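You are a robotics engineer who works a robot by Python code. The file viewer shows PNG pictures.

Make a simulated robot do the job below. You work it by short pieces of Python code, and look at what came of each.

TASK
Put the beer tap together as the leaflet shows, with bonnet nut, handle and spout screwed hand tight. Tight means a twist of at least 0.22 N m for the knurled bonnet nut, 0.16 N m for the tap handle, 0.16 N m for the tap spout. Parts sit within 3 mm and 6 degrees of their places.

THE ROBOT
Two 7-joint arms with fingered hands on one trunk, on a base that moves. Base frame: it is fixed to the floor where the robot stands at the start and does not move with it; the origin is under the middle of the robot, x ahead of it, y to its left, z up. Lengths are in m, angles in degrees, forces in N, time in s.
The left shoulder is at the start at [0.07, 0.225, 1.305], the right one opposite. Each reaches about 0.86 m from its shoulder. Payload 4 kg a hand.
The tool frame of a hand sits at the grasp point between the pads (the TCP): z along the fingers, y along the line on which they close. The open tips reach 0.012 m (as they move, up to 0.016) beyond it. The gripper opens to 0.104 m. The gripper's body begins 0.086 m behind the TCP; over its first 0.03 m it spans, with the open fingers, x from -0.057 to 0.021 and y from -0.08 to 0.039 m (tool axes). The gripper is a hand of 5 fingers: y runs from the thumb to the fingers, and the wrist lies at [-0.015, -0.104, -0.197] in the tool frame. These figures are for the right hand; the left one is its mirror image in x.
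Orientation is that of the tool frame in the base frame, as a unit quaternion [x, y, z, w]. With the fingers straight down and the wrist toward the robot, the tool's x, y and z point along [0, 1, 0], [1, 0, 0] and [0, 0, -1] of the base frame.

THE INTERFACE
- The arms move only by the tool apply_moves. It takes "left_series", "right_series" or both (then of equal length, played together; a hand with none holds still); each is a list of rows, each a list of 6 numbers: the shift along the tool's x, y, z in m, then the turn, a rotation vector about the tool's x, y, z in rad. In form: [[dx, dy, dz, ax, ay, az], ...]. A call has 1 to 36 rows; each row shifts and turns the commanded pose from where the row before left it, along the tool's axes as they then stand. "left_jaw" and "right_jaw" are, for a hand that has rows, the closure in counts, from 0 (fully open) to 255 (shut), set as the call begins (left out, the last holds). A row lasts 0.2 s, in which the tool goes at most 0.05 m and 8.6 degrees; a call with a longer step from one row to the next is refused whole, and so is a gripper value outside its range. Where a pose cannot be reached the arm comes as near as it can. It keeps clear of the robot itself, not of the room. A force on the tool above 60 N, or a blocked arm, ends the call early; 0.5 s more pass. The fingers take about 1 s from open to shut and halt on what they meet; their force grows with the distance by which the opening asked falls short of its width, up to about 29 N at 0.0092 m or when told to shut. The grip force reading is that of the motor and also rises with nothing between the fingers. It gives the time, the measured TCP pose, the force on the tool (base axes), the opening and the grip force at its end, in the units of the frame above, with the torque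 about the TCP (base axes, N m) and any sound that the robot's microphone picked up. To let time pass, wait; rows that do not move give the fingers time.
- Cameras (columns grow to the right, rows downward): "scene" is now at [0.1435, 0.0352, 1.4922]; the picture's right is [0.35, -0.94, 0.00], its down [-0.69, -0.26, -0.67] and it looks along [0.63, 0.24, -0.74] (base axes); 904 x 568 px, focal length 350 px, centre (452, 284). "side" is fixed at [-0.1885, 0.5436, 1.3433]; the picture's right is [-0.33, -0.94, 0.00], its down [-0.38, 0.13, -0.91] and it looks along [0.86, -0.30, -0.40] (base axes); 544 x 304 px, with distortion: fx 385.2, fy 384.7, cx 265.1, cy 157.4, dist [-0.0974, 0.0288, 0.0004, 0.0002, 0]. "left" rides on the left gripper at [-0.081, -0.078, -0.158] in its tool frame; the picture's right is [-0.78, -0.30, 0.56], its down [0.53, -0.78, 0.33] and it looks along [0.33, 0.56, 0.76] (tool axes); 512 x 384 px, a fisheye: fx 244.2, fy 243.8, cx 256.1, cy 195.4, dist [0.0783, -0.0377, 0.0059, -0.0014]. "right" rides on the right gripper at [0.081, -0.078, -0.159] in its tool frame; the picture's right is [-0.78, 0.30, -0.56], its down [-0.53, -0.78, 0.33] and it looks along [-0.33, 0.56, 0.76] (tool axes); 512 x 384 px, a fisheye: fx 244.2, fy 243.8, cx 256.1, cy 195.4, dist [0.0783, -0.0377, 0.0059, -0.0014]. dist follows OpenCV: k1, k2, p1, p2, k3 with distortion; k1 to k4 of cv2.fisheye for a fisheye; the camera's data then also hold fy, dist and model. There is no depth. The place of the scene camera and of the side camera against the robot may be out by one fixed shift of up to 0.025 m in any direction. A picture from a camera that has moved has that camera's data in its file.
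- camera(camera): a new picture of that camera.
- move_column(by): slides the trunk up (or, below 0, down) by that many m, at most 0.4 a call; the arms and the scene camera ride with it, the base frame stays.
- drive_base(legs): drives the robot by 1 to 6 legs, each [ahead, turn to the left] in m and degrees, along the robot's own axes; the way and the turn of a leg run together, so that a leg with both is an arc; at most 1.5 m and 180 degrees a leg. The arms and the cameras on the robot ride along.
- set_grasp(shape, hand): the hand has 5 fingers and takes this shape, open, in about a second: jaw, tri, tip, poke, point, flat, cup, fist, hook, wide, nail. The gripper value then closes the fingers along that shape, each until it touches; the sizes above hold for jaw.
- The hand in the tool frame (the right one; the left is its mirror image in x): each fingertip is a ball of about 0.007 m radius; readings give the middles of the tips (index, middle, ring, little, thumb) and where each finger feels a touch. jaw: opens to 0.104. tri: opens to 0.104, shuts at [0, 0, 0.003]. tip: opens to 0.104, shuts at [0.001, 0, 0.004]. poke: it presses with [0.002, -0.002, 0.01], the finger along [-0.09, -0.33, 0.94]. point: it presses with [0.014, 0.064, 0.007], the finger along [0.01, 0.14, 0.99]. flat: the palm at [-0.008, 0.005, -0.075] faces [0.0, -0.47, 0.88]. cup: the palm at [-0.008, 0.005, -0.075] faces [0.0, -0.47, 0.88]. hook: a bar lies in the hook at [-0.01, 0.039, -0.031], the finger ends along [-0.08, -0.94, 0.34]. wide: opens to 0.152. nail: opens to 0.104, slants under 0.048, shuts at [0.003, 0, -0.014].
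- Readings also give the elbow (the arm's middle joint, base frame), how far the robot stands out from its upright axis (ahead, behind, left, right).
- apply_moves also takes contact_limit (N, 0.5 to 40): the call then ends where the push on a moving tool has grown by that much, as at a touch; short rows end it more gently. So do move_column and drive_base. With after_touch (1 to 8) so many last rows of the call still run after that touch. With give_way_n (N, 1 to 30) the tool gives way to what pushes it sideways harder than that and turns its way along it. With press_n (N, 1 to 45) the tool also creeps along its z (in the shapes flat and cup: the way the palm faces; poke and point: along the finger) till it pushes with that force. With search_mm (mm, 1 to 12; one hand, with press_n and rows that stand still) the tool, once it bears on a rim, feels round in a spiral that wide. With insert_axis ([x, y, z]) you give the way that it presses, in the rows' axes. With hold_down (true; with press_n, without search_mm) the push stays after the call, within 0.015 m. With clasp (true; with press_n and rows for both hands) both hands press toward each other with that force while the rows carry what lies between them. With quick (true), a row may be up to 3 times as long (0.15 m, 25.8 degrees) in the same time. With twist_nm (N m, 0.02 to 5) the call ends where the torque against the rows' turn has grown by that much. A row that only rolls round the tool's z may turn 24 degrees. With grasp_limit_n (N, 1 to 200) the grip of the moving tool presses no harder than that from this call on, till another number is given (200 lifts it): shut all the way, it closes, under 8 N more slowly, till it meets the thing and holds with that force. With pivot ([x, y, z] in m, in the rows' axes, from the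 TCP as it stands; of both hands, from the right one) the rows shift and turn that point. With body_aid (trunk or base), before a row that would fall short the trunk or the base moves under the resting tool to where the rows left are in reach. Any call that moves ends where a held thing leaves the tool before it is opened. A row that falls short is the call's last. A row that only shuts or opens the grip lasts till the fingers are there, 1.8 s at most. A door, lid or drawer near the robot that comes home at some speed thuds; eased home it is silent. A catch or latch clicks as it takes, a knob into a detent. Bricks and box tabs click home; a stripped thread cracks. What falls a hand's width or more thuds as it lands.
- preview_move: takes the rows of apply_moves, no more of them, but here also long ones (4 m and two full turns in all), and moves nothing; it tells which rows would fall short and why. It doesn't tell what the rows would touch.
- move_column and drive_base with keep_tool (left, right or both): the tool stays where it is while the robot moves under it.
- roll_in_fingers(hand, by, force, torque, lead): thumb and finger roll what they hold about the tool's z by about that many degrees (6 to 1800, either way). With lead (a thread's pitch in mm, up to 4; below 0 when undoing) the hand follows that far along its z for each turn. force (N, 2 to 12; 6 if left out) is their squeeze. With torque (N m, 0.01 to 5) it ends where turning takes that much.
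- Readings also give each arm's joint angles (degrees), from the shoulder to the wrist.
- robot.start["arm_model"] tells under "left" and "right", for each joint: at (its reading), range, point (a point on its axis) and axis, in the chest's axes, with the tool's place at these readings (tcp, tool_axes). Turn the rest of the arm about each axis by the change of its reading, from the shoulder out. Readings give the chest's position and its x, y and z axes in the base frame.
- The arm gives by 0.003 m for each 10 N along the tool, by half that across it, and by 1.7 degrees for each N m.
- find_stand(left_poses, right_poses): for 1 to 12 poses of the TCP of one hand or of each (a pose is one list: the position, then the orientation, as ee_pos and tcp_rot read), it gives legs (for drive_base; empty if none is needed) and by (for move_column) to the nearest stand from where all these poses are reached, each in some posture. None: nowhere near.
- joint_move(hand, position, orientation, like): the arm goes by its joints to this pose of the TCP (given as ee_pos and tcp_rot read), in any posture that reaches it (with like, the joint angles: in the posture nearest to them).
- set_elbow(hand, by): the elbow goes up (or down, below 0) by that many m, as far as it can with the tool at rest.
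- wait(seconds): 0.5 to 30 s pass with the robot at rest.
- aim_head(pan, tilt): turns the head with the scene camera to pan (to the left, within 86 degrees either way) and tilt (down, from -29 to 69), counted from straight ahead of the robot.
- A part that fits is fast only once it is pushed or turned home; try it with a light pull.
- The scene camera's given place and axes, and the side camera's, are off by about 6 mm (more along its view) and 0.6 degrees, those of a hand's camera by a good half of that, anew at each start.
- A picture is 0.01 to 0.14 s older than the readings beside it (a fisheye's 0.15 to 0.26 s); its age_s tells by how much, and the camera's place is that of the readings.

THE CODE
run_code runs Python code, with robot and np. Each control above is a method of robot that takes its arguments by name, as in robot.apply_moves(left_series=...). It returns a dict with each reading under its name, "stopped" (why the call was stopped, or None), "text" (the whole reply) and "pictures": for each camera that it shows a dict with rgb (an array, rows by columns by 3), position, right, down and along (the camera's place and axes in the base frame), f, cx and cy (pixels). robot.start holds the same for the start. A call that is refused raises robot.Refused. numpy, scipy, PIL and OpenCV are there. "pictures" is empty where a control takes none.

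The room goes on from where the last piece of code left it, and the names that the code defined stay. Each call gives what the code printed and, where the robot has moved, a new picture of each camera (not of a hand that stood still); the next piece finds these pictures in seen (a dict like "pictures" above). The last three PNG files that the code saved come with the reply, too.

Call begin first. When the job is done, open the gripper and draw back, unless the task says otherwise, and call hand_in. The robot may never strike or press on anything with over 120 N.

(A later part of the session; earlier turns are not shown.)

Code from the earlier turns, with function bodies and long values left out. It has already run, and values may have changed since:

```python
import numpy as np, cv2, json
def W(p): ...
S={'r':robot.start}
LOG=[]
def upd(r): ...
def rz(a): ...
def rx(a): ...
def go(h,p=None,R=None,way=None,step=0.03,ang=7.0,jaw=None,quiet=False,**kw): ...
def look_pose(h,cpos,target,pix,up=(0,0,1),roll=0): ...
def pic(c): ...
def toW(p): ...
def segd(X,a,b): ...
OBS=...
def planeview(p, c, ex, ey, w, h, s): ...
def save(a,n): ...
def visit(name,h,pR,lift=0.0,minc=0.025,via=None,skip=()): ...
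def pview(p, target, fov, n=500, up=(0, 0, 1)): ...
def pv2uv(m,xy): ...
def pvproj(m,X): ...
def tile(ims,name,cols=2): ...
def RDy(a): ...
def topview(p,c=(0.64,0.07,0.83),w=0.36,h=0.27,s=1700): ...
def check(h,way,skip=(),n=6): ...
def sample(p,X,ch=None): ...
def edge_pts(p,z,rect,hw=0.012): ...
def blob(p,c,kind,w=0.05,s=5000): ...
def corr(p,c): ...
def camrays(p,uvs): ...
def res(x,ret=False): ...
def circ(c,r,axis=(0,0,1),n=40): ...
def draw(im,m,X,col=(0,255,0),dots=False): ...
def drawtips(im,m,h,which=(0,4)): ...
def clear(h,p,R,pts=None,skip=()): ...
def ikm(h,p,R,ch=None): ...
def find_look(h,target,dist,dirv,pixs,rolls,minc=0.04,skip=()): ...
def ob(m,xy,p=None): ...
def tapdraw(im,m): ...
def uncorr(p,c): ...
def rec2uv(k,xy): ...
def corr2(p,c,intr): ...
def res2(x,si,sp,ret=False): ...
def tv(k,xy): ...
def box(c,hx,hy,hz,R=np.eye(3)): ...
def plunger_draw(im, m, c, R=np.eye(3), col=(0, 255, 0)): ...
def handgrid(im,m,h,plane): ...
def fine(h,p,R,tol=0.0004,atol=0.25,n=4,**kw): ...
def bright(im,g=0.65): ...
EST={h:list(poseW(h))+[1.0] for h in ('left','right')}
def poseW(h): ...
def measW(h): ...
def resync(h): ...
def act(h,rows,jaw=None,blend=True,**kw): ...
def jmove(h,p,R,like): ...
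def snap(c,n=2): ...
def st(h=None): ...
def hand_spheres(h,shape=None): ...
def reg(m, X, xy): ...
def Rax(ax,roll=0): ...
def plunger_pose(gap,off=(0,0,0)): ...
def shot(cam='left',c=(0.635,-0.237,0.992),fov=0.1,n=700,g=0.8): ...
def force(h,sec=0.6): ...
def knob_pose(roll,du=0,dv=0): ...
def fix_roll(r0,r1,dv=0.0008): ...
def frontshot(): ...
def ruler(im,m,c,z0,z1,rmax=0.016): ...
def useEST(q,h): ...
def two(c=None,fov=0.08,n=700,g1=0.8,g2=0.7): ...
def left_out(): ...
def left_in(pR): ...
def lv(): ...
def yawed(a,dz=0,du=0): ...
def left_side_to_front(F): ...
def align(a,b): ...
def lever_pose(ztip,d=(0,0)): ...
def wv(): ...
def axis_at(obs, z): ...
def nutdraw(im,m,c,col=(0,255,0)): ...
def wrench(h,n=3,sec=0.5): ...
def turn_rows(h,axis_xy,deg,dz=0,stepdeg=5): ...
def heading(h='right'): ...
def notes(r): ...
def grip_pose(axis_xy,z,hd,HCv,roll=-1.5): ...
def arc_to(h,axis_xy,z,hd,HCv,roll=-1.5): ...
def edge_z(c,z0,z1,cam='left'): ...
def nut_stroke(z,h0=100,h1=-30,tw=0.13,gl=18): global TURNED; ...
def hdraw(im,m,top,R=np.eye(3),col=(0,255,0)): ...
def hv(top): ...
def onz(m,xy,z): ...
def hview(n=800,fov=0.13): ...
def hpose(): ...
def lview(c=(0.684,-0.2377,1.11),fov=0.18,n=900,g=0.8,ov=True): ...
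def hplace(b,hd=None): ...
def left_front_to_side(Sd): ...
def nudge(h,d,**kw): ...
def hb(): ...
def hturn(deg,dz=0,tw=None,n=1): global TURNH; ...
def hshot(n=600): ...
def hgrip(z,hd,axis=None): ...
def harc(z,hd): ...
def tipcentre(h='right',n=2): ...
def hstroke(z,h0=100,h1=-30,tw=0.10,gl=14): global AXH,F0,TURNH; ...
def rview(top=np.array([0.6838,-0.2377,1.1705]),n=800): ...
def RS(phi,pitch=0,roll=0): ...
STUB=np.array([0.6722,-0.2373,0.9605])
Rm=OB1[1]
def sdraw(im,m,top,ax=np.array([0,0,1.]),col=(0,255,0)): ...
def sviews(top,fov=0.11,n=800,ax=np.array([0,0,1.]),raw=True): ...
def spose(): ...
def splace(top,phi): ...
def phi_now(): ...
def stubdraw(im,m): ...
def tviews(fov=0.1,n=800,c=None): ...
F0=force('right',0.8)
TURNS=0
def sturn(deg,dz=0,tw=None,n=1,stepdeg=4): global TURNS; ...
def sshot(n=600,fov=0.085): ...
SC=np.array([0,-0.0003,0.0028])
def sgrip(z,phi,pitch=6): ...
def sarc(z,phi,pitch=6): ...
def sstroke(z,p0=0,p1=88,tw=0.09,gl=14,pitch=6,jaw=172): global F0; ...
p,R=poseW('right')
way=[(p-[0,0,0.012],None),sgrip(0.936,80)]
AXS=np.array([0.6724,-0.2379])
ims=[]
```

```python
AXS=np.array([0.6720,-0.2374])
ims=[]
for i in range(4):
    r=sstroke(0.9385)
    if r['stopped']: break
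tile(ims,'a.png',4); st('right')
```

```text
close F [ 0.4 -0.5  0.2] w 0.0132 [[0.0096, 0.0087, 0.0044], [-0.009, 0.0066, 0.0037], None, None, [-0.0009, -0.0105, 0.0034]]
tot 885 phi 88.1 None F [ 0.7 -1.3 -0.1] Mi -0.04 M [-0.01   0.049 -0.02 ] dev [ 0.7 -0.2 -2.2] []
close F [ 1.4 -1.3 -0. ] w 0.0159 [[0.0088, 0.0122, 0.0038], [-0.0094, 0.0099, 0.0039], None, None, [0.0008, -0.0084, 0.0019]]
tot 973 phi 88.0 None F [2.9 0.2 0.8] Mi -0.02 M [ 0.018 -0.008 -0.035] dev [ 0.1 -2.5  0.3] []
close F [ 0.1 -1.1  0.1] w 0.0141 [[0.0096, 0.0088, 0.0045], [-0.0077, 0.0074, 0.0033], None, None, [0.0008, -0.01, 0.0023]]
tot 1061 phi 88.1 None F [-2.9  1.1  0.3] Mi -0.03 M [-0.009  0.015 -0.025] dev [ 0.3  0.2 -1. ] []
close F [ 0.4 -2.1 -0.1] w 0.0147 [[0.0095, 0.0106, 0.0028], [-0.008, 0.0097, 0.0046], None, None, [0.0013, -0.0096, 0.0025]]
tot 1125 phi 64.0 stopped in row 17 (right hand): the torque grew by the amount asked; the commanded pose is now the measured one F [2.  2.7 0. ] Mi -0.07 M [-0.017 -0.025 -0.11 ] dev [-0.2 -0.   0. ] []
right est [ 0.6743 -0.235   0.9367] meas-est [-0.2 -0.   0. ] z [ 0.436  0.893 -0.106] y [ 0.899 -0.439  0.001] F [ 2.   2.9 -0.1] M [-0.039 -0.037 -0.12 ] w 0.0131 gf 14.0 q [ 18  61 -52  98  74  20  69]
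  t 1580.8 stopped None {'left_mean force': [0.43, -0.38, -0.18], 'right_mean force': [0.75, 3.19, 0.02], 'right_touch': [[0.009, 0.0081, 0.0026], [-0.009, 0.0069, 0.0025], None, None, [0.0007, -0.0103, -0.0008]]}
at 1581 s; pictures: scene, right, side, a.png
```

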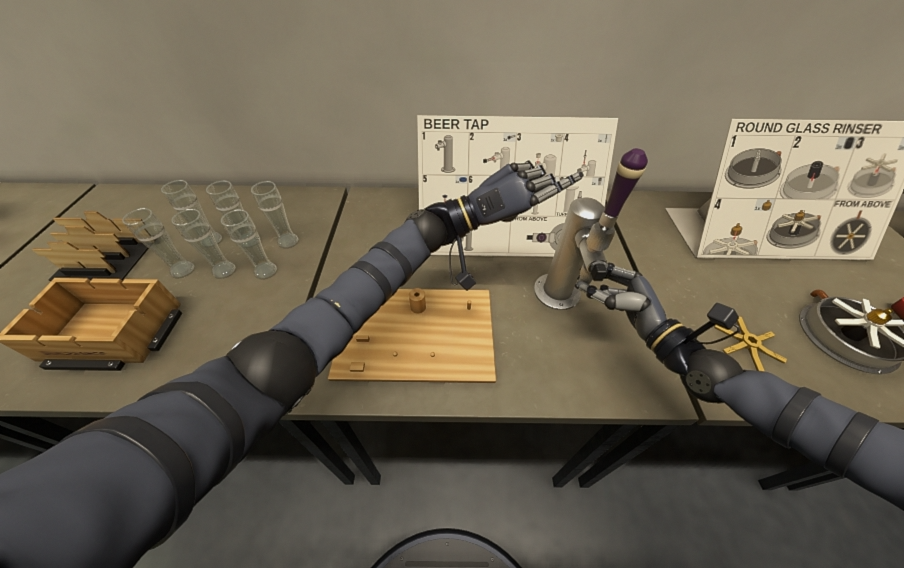

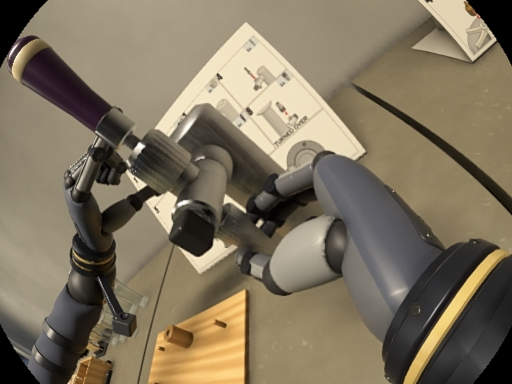

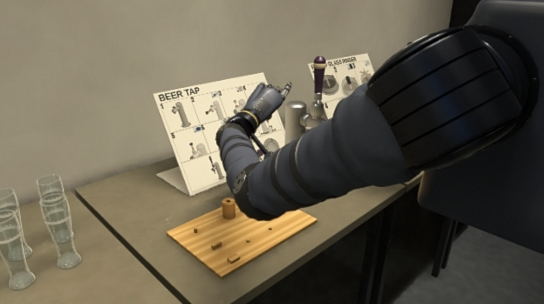

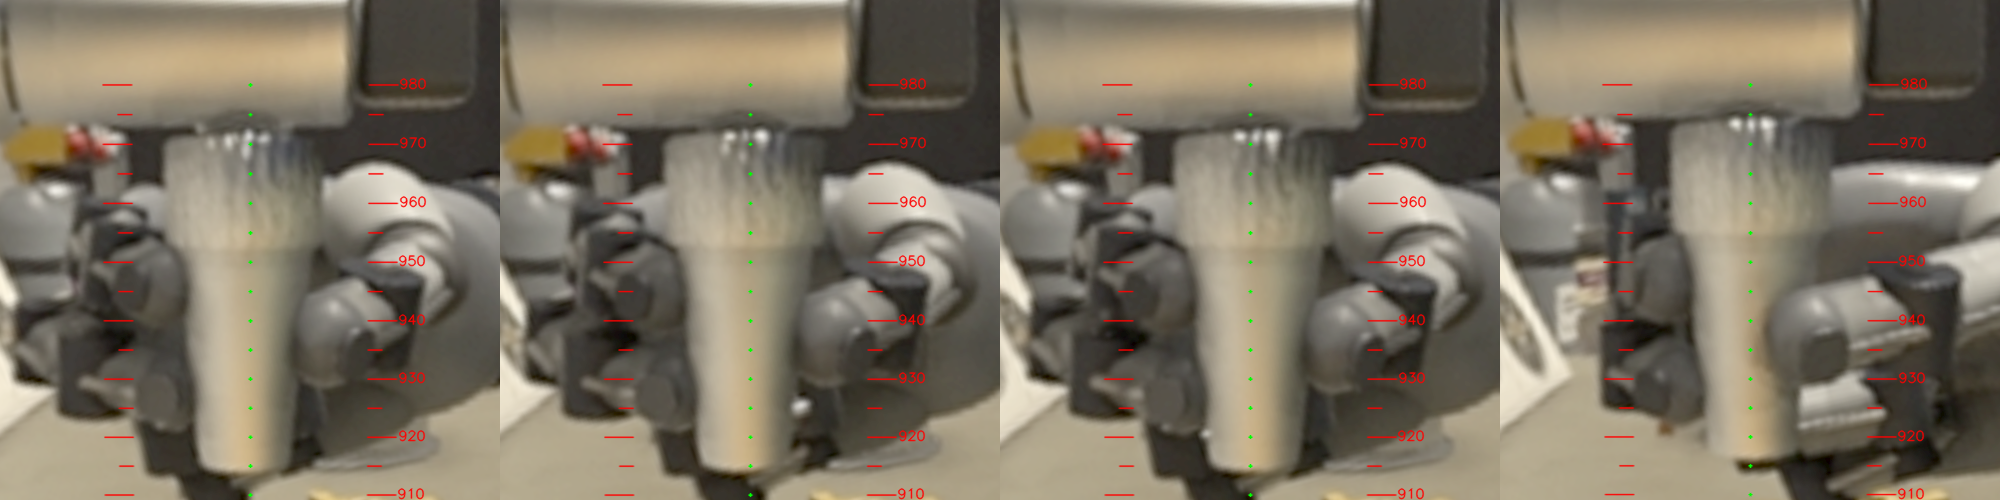

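```python
act('right',[[0]*6],jaw=162,blend=False); resync('right')
go('right',way=sarc(0.940,8,3),ang=7,quiet=True)
way=[sgrip(0.9595,8,3)]
print(check('right',way+[sgrip(0.9595,a,3) for a in (20,35)],skip=('spoutb','stub')))
r=go('right',way=way,step=0.005); F0,M0=wrench('right',3); print(F0,M0)
def cviews():
    c=np.r_[STUB[:2],0.955]
    a,ma=shot('left',c,0.085,800,0.6); b,mb=pview(useEST(snap('right',3),'right'),c,0.085,800); b=bright(b,0.7)
    a2=a.copy(); b2=b.copy(); ruler(a2,ma,STUB,0.91,0.98,0.025)
    for im,m in ((a2,ma),(b2,mb)): sdraw(im,m,np.r_[STUB[:2],0.973]); drawtips(im,m,'right',(0,1,4))
    tile([a,b,a2,b2],'a.png')
cviews()
```

```text
clearance {'knob': 0.005, 'faucet': 0.006, 'neck': 0.029, 'column': 0.037} reach ok
0.005
right est [ 0.6692 -0.2387  0.9595] meas-est [-0.1 -0.9 -0.1] z [ 0.989  0.14  -0.053] y [ 0.141 -0.99  -0.001] F [-0.1 -0.  -1.4] M [-0.004 -0.009  0.02 ] w 0.0386 gf 0.1 q [  5  29 -40 111 119  73  -8]
  t 1586.4 stopped None {"right joints allow a turn about the tool's z of": [50.0, -360.0]}
[ 0.0077 -0.2831 -0.0767] [0.0147 0.0079 0.    ]
at 1588 s; pictures: scene, right, side, a.png
```

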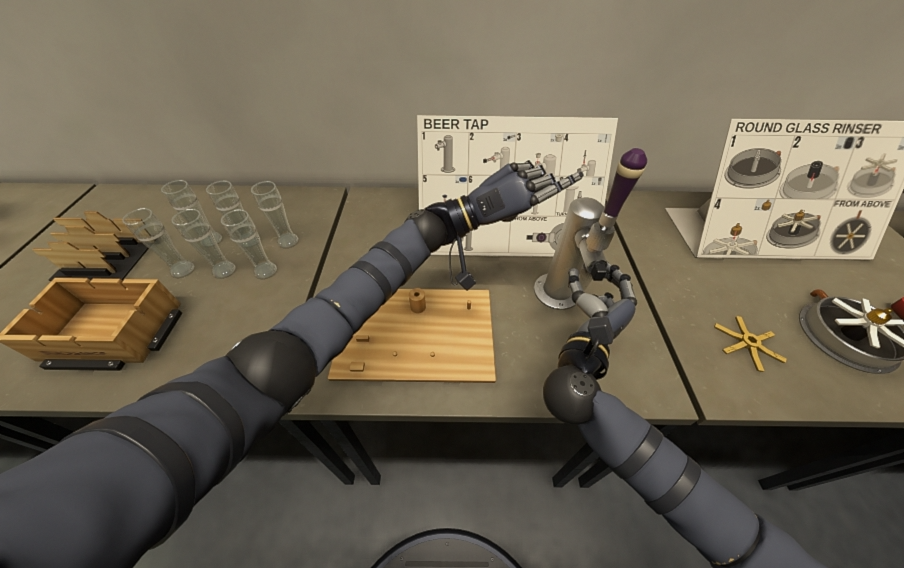

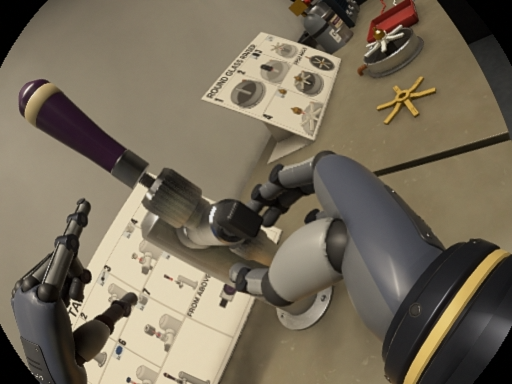

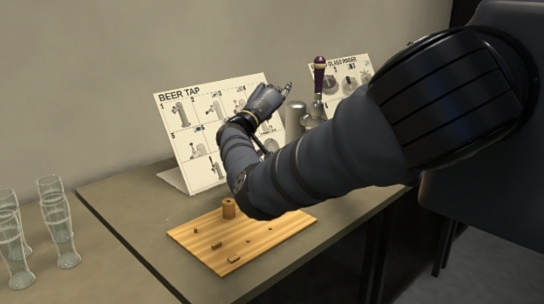

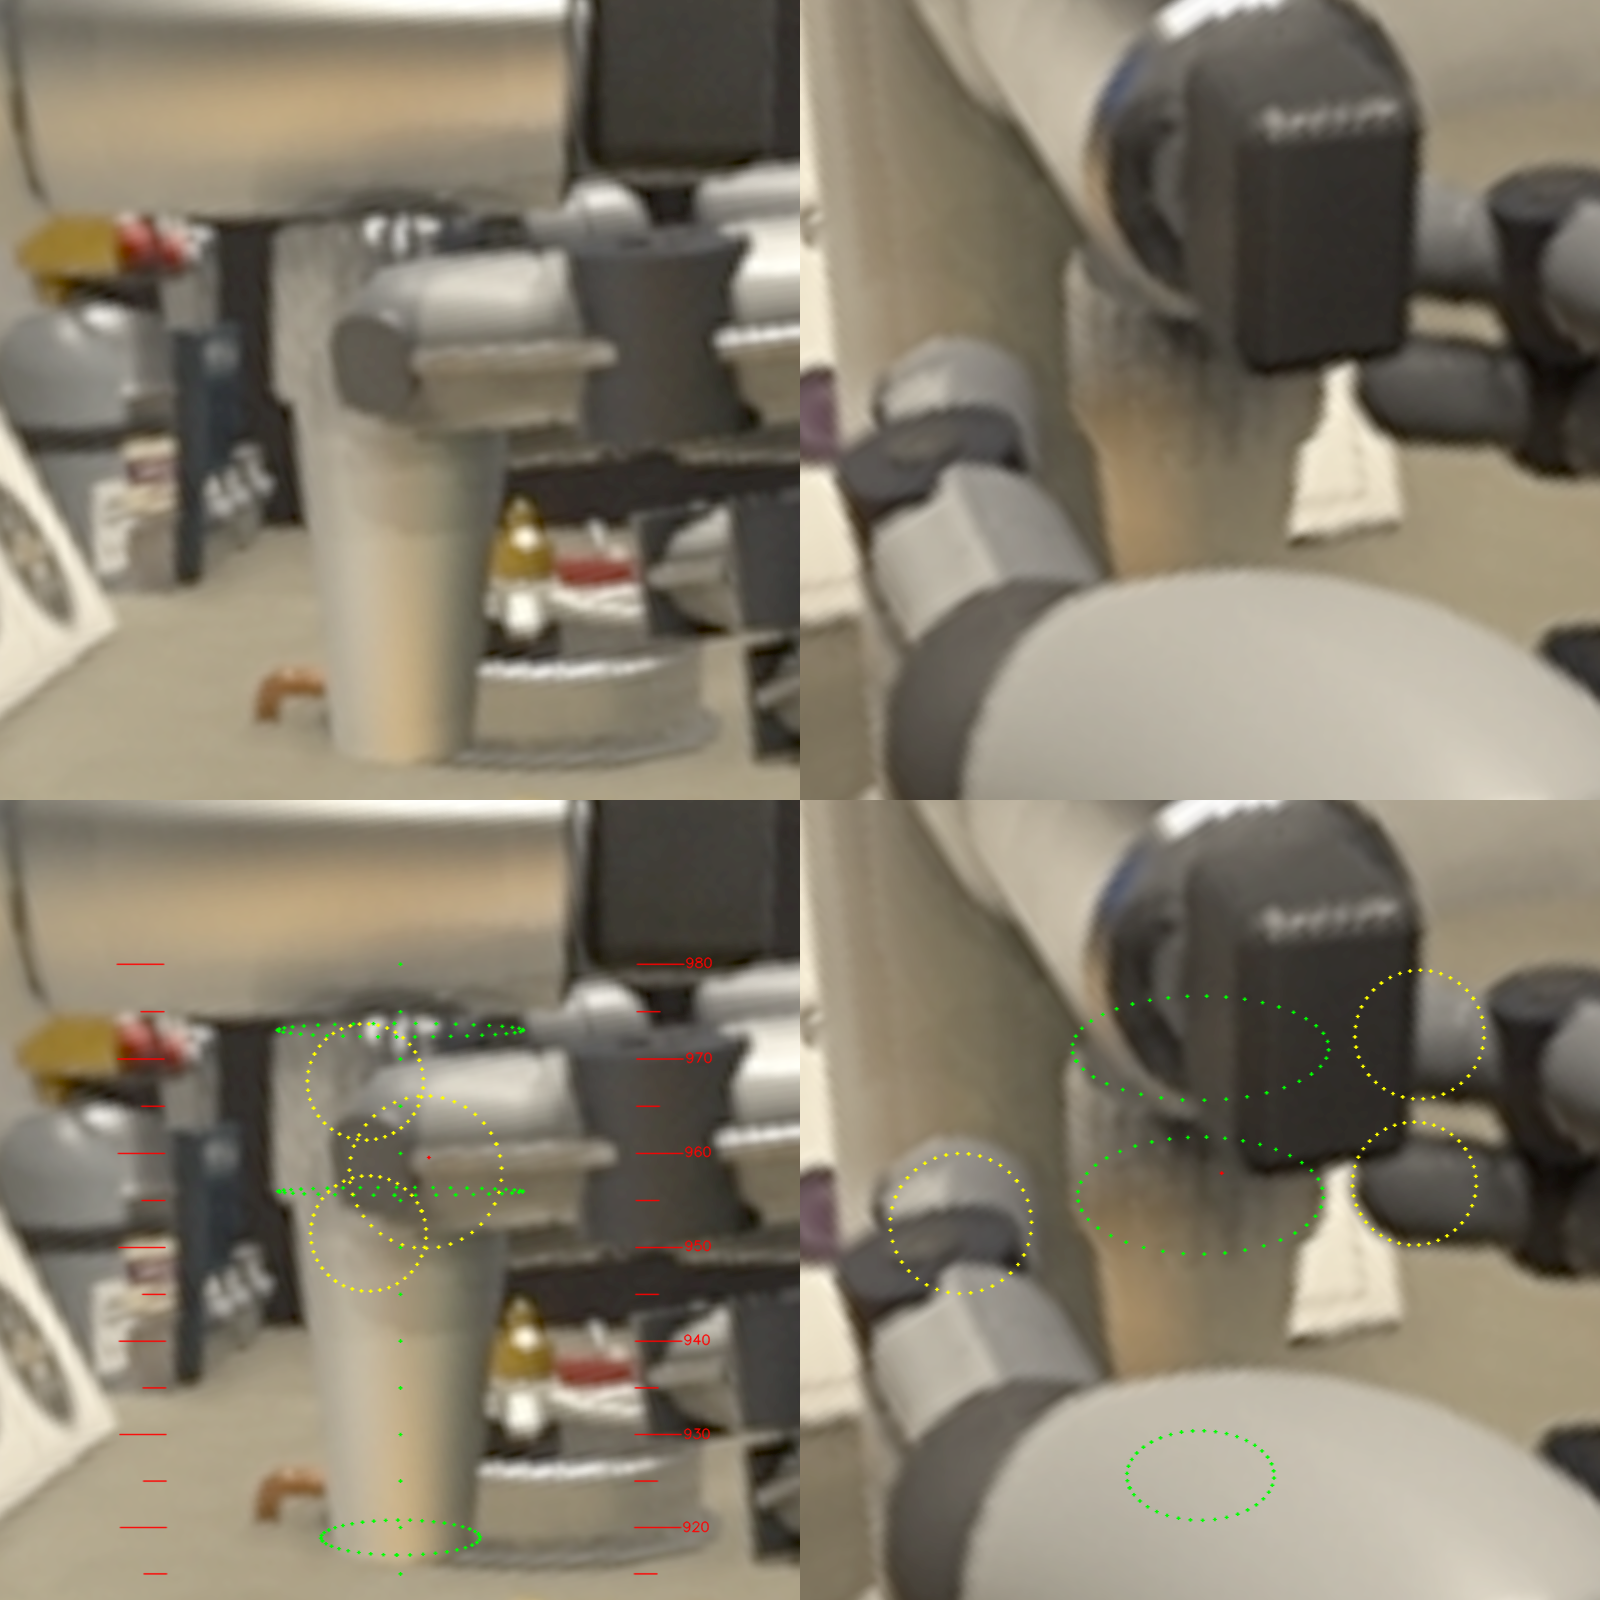

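```python
nudge('right',[0,0.0007,-0.0004]); AXS=(poseW('right')[0]+poseW('right')[1]@SC)[:2]
act('right',[[0]*6]*2,jaw=255,grasp_limit_n=26,blend=False); F,M=wrench('right',2); print((F-F0).round(1),M.round(3),S['r']['right_grip_force'],S['r']['right_touch'])
def stighten(tw,deg=28):
    global TURNS
    a0=phi_now()
    r=act('right',turn_rows('right',AXS,deg,stepdeg=2),twist_nm=tw,blend=False); TURNS+=phi_now()-a0
    print(r['stopped'],notes(r),'turned',round(phi_now()-a0,1),'M',W(r['right_moment']).round(3),'F',W(r['right_contact_force']).round(1))
    for i in range(3):
        r=upd(robot.wait(seconds=0.5)); print(W(r['right_moment']).round(3),W(r['right_mean force']).round(1),r['right_touch'],notes(r))
stighten(0.21)
im=sshot(800)
act('right',[[0]*6],jaw=162,blend=False); resync('right'); st('right')
tile([im,sshot(800)],'a.png')
```

```text
[2.2 0.6 0.1] [ 0.013  0.016 -0.07 ] 25.4 [[0.0104, 0.0129, 0.0034], [-0.0091, 0.0106, 0.0032], None, None, [-0.0002, -0.0123, 0.0017]]
None [] turned 28.0 M [ 0.036 -0.017 -0.23 ] F [3.5 2.3 3.9]
[ 0.024 -0.044 -0.24 ] [2.8 1.7 3. ] [[0.0084, 0.0115, 0.0032], [-0.0082, 0.0098, 0.0019], None, None, [0.0003, -0.0134, 0.0027]] []
[ 0.027  0.01  -0.25 ] [3.5 1.6 3.4] [[0.0079, 0.0119, 0.0024], [-0.0091, 0.0102, 0.0022], None, None, [0.0001, -0.0132, 0.0031]] []
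[ 0.155  0.049 -0.23 ] [2.7 1.2 2.6] [[0.0096, 0.0114, 0.0042], [-0.0076, 0.01, 0.0011], None, None, [0.0001, -0.0138, 0.0033]] []
right est [ 0.6695 -0.2405  0.9571] meas-est [0. 0. 0.] z [ 0.808  0.588 -0.049] y [ 0.588 -0.809  0.   ] F [-0.8 -0.3 -0.4] M [ 0.005 -0.013 -0.01 ] w 0.0395 gf 0.2 q [  3  49 -39 112 123  44   9]
  t 1599.9 stopped None {'left_mean force': [-0.13, 0.14, -0.02], 'right_mean force': [0.54, 0.52, 0.73], "right joints allow a turn about the tool's z of": [30.0, -250.0]}
at 1600 s; pictures: scene, right, side, a.png
```

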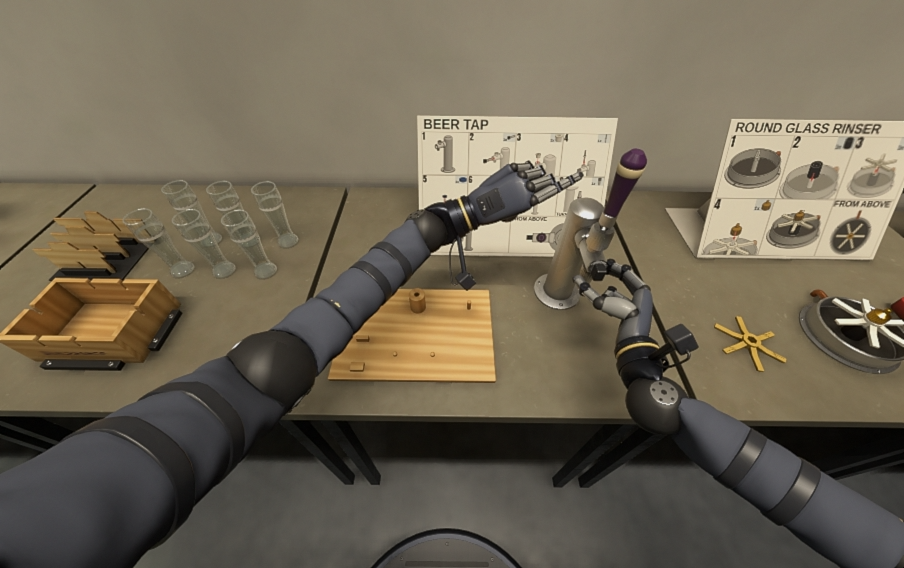

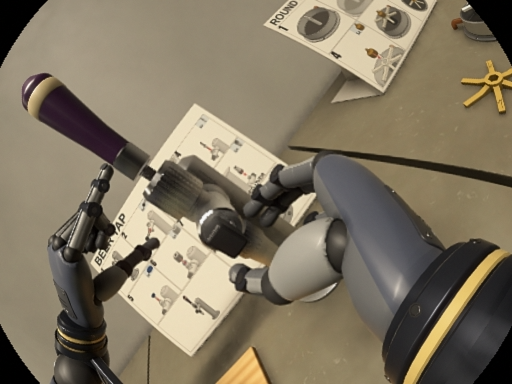

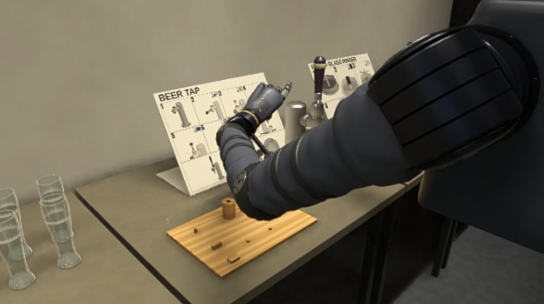

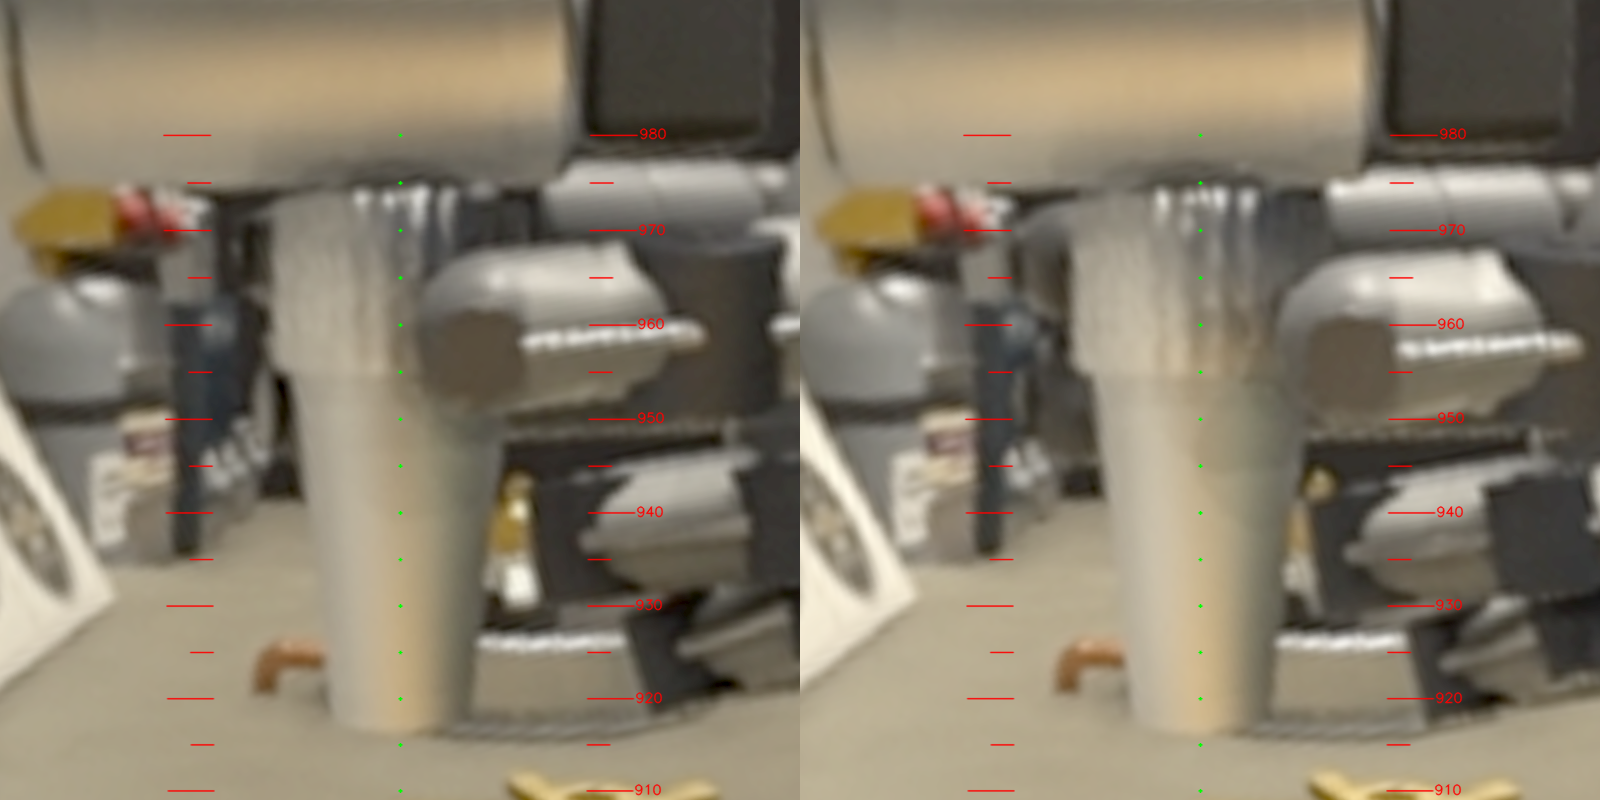

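```python
p,R=poseW('right'); zh=rz(phi_now())@np.array([1.,0,0])
way=[(p-[0,0,0.008],None),(p-[0,0,0.010]-0.05*zh,None),(p-[0,0,0.0]-0.10*zh+[0,-0.04,0],None),(np.array([0.55,-0.42,1.02]),RS(45,15))]
print(check('right',way,skip=('spoutb','stub')))
go('right',way=way[:2],step=0.008,quiet=True); go('right',way=way[2:],step=0.025); force('right')
a,ma=shot('left',(0.69,-0.2373,1.04),0.32,900,0.7); b,mb=shot('left',(0.675,-0.2373,0.995),0.17,900,0.7)
tile([a,b],'a.png')
```

```text
clearance {'knob': 0.008, 'faucet': 0.009, 'neck': 0.033, 'column': 0.037} reach ok
0.008
right est [ 0.5503 -0.4202  1.0208] meas-est [ 0.2 -0.2  0.8] z [ 0.681  0.685 -0.259] y [ 0.708 -0.706 -0.003] F [-0.2  0.4  0. ] M [ 0.005 -0.013  0.   ] w 0.0394 gf 0.1 q [-24 117 -44 121 107  62  71]
  t 1604.2 stopped None {"right joints allow a turn about the tool's z of": [50.0, -360.0]}
at 1605 s; pictures: scene, right, side, a.png
```

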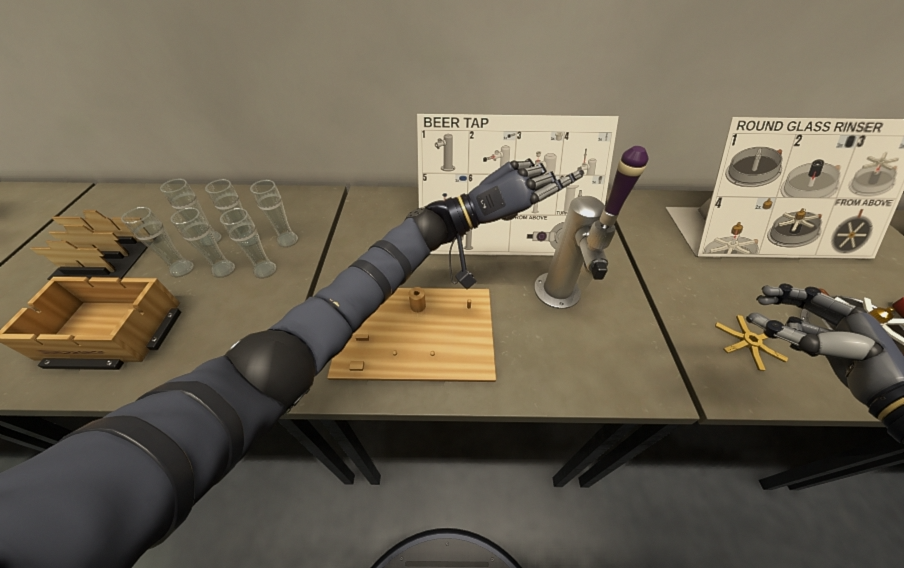

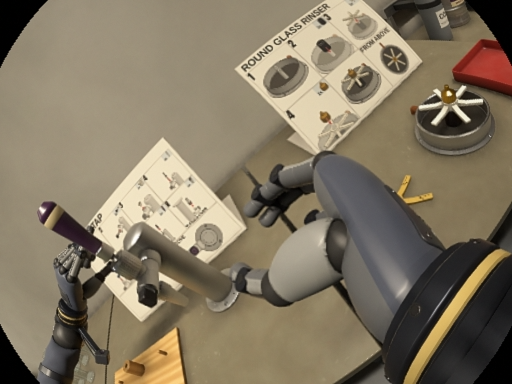

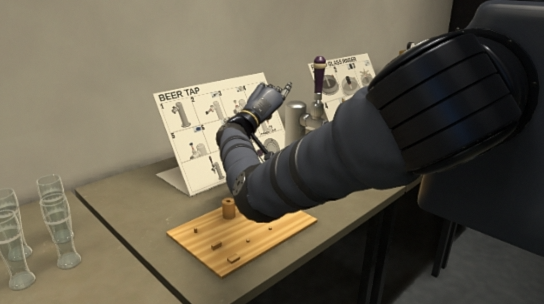

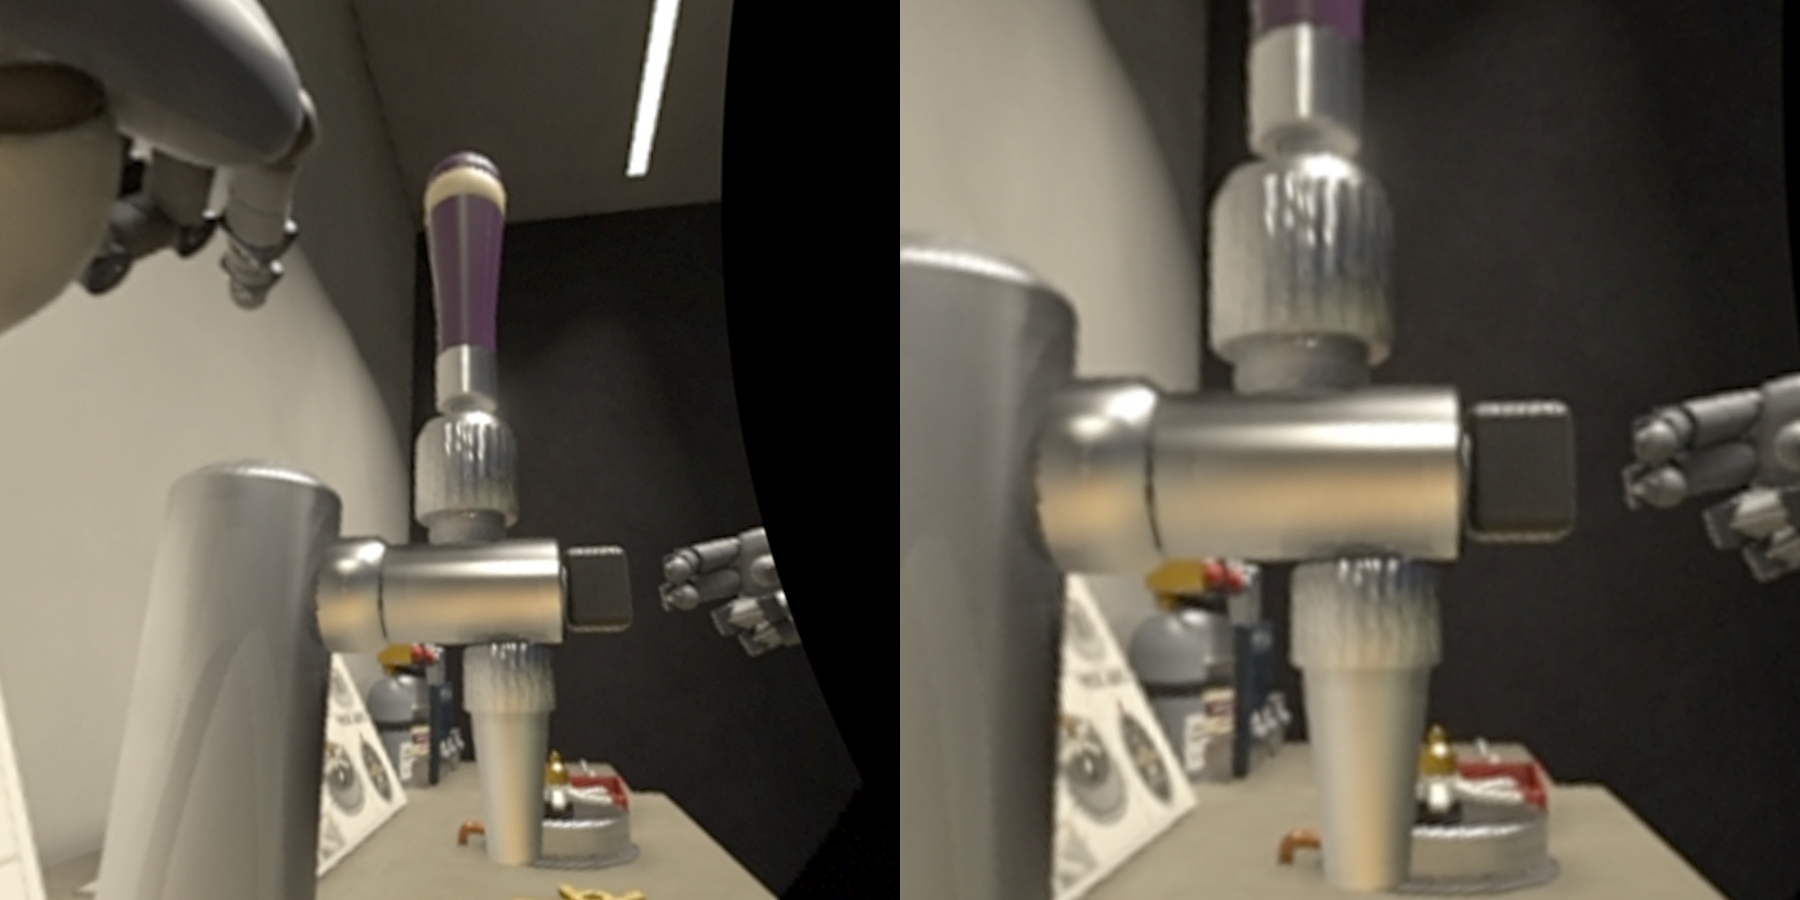

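```python
tg=np.array([0.895,-0.04,0.855])
cands=find_look('left',tg,0.22,(-0.86,0.1,0.5),[(425,120),(440,200),(400,280)],[50,80,110],minc=0.045)
p0,R0=poseW('left')
for c in cands:
    way=[(p0+[-0.04,0.09,0.03],None),(c[0]+[-0.04,0.03,0.03],c[1]),c]
    if check('left',way)>0.035:
        go('left',way=way); force('left'); break
sn=snap('left',4); a,ma=pview(sn,tg,0.14,900); b,mb=pview(sn,tg+[0.04,-0.12,0.07],0.36,900)
tile([a,b],'a.png')
```

```text
0 (425, 120) 80 [0.885 0.056 0.989] [ 0.74  0.49 -0.45] [ 0.66 -0.65  0.38] [ 40.  -3. -33.  69. -40. -39.   1.] {'leaflet': 0.047, 'lever': 0.104, 'spout': 0.105, 'table': 0.132}
1 (425, 120) 110 [ 0.894 -0.011  1.017] [ 0.88  0.42 -0.19] [ 0.44 -0.9   0.05] [ 51.   1. -53.  65. -27. -38. -14.] {'leaflet': 0.055, 'lever': 0.102, 'spout': 0.105, 'table': 0.131}
2 (440, 200) 50 [0.881 0.068 0.958] [ 0.78  0.21 -0.59] [ 0.62 -0.29  0.72] [ 30. -12. -11.  69. -54. -19.  27.] {'leaflet': 0.047, 'table': 0.098, 'lever': 0.1, 'spout': 0.105}
3 (440, 200) 80 [0.896 0.014 0.995] [ 0.87  0.23 -0.44] [ 0.45 -0.72  0.52] [ 43.   3. -40.  67. -33. -24.  12.] {'leaflet': 0.055, 'lever': 0.102, 'spout': 0.105, 'table': 0.131}
4 (440, 200) 110 [ 0.894 -0.053  1.004] [ 0.94  0.16 -0.3 ] [ 0.21 -0.97  0.15] [ 61.   7. -71.  62. -13. -24.   1.] {'leaflet': 0.063, 'lever': 0.101, 'spout': 0.106, 'column': 0.115}
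5 (400, 280) 80 [ 0.9   -0.04   0.976] [ 0.84 -0.09 -0.53] [ 0.29 -0.76  0.58] [ 54.   8. -58.  57. -20.  -8.  30.] {'leaflet': 0.046, 'lever': 0.1, 'spout': 0.106, 'table': 0.124}
6 (400, 280) 110 [ 0.887 -0.092  0.964] [ 0.85 -0.07 -0.52] [ 0.04 -0.98  0.19] [  50.   -7.  -32.   50. -132.   28.   91.] {'leaflet': 0.051, 'column': 0.091, 'lever': 0.102, 'spout': 0.108}
clearance {'leaflet': 0.047, 'handle': 0.051, 'column': 0.053, 'stem': 0.069} reach ok
left est [0.8863 0.0568 0.9887] meas-est [ 0.5  0.4 -0. ] z [ 0.744  0.497 -0.446] y [ 0.66  -0.65   0.377] F [-1.   0.2  0.4] M [-0.013 -0.005 -0.02 ] w 0.1041 gf 0.1 q [ 60  12 -76  68 -24 -54  36]
  t 1609.0 stopped None {"left joints allow a turn about the tool's z of": [100.0, -70.0]}
at 1610 s; pictures: scene, left, side, a.png
```

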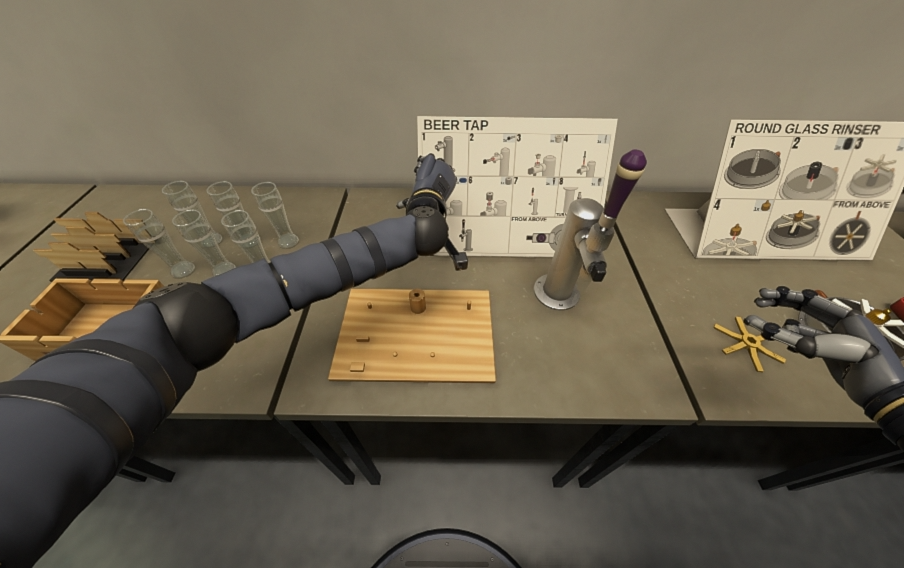

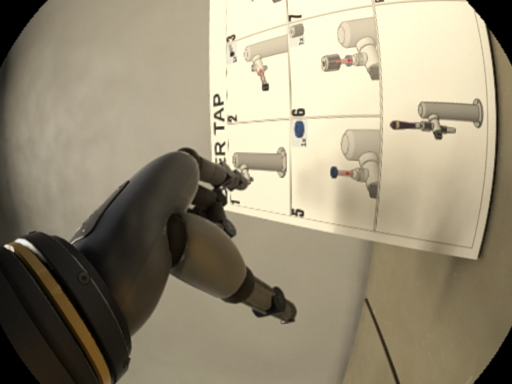

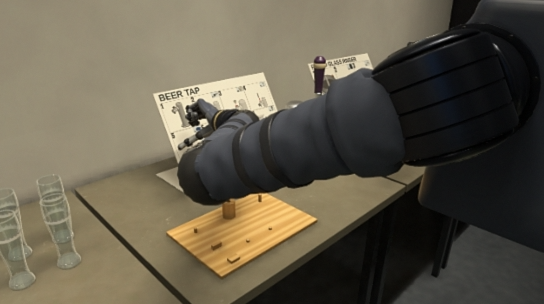

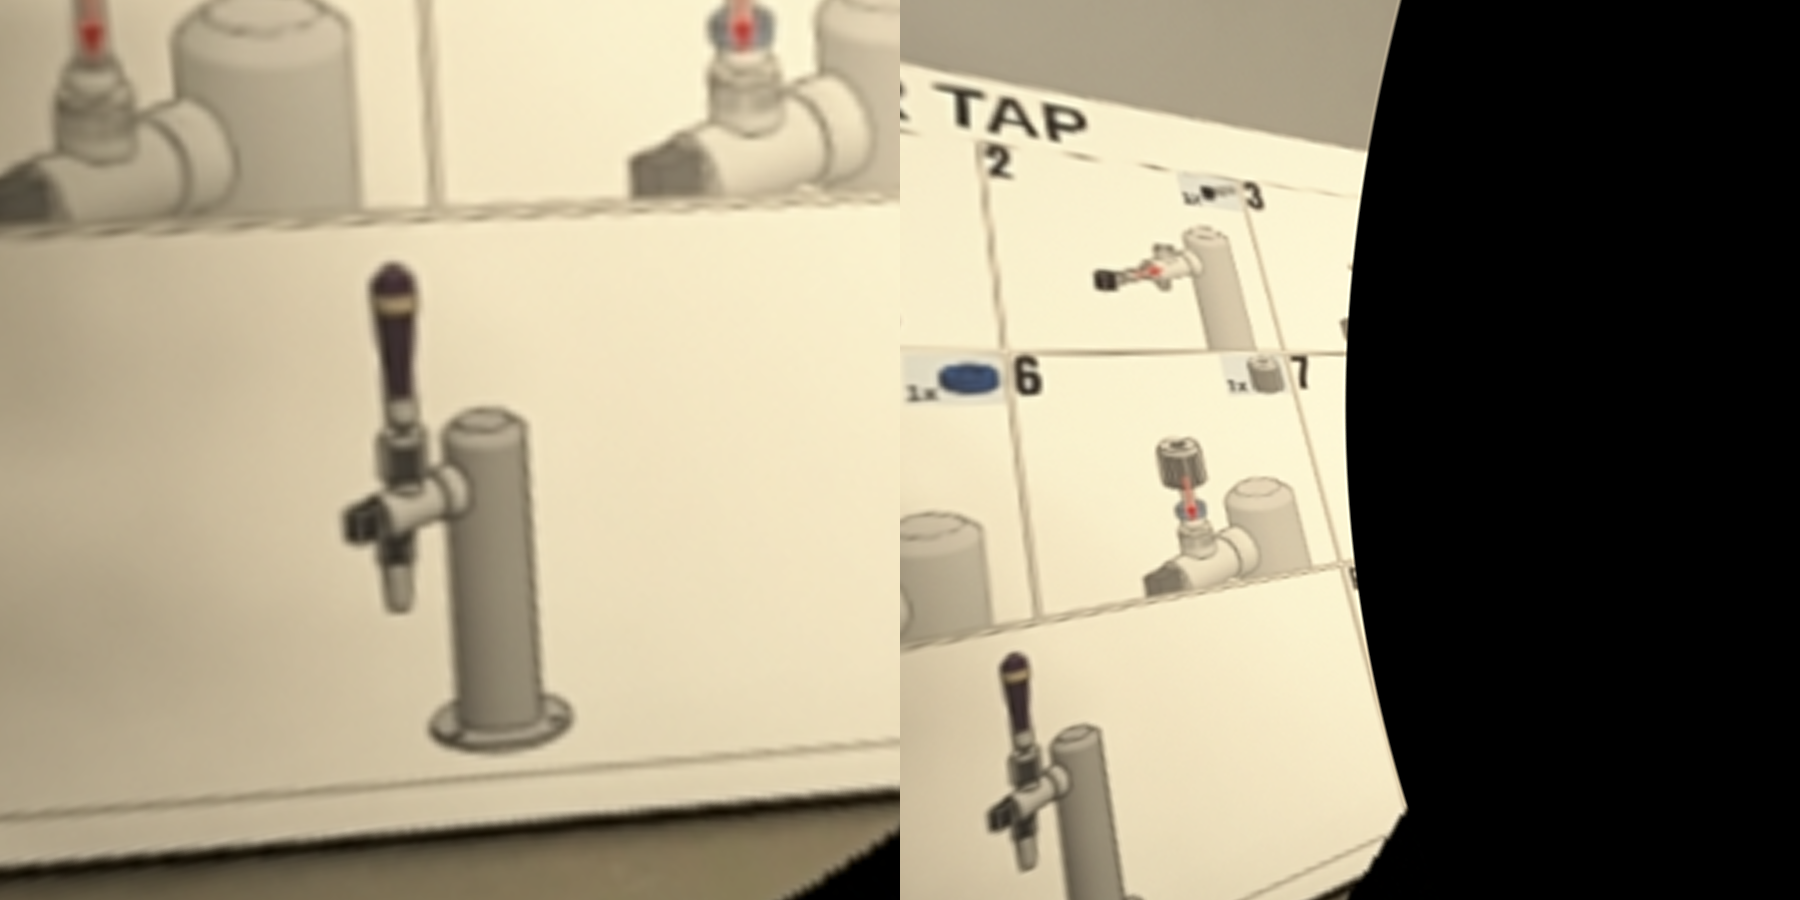

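```python
p0,R0=poseW('left')
way=[(p0+[-0.08,0.02,0.05],None),(np.array([0.66,0.24,1.12]),Rm)]
assert check('left',way)>0.035; go('left',way=way,quiet=True)
r=upd(robot.set_elbow(hand='left',by=-0.15)); resync('left')
act('right',[[0]*6],jaw=0,grasp_limit_n=200); upd(robot.wait(seconds=2)); st()
s0=robot.start['pictures']['side']['rgb']; s1=snap('side',2)['rgb']
big=lambda x: cv2.resize(x,None,fx=2,fy=2,interpolation=cv2.INTER_CUBIC)
tile([big(np.array(s0,np.uint8)),big(s1)],'a.png',1)
b,mb=shot('right',(0.69,-0.2373,1.0),0.42,800,0.8); tile([b],'b.png',1)
print([ (r['clock'],l) for r in LOG for l in r['text'].split('\n') if any(w in l.lower() for w in ('sound','crack','click','thud','heard'))], max(np.linalg.norm(r[h+'_contact_force']) for r in LOG for h in ('left','right')))
```

```text
clearance {'leaflet': 0.062, 'lever': 0.11, 'spout': 0.115, 'glasses': 0.134} reach ok
left est [0.658  0.2389 1.1204] meas-est [ 0.1  0.2 -0.1] z [ 0.969 -0.005 -0.247] y [ 0.138 -0.818  0.558] F [ 0.3 -1.3  0. ] M [ 0.001 -0.022  0.04 ] w 0.1041 gf 0.0 q [ -2  57  -6 129  11  -8  -7]
right est [ 0.5503 -0.4202  1.0208] meas-est [ 0.3 -0.   0.5] z [ 0.681  0.685 -0.259] y [ 0.708 -0.706 -0.003] F [ 0.4  0.3 -0.3] M [0.004 0.031 0.   ] w 0.0989 gf 0.0 q [-26 116 -43 121 107  63  70]
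  t 1617.8 stopped None {'left_mean force': [-0.04, -0.03, 0.14], 'right_mean force': [0.0, -0.22, -0.07]}
[] 12.085114811204733
at 1618 s; pictures: scene, right, left, side, a.png, b.png
```

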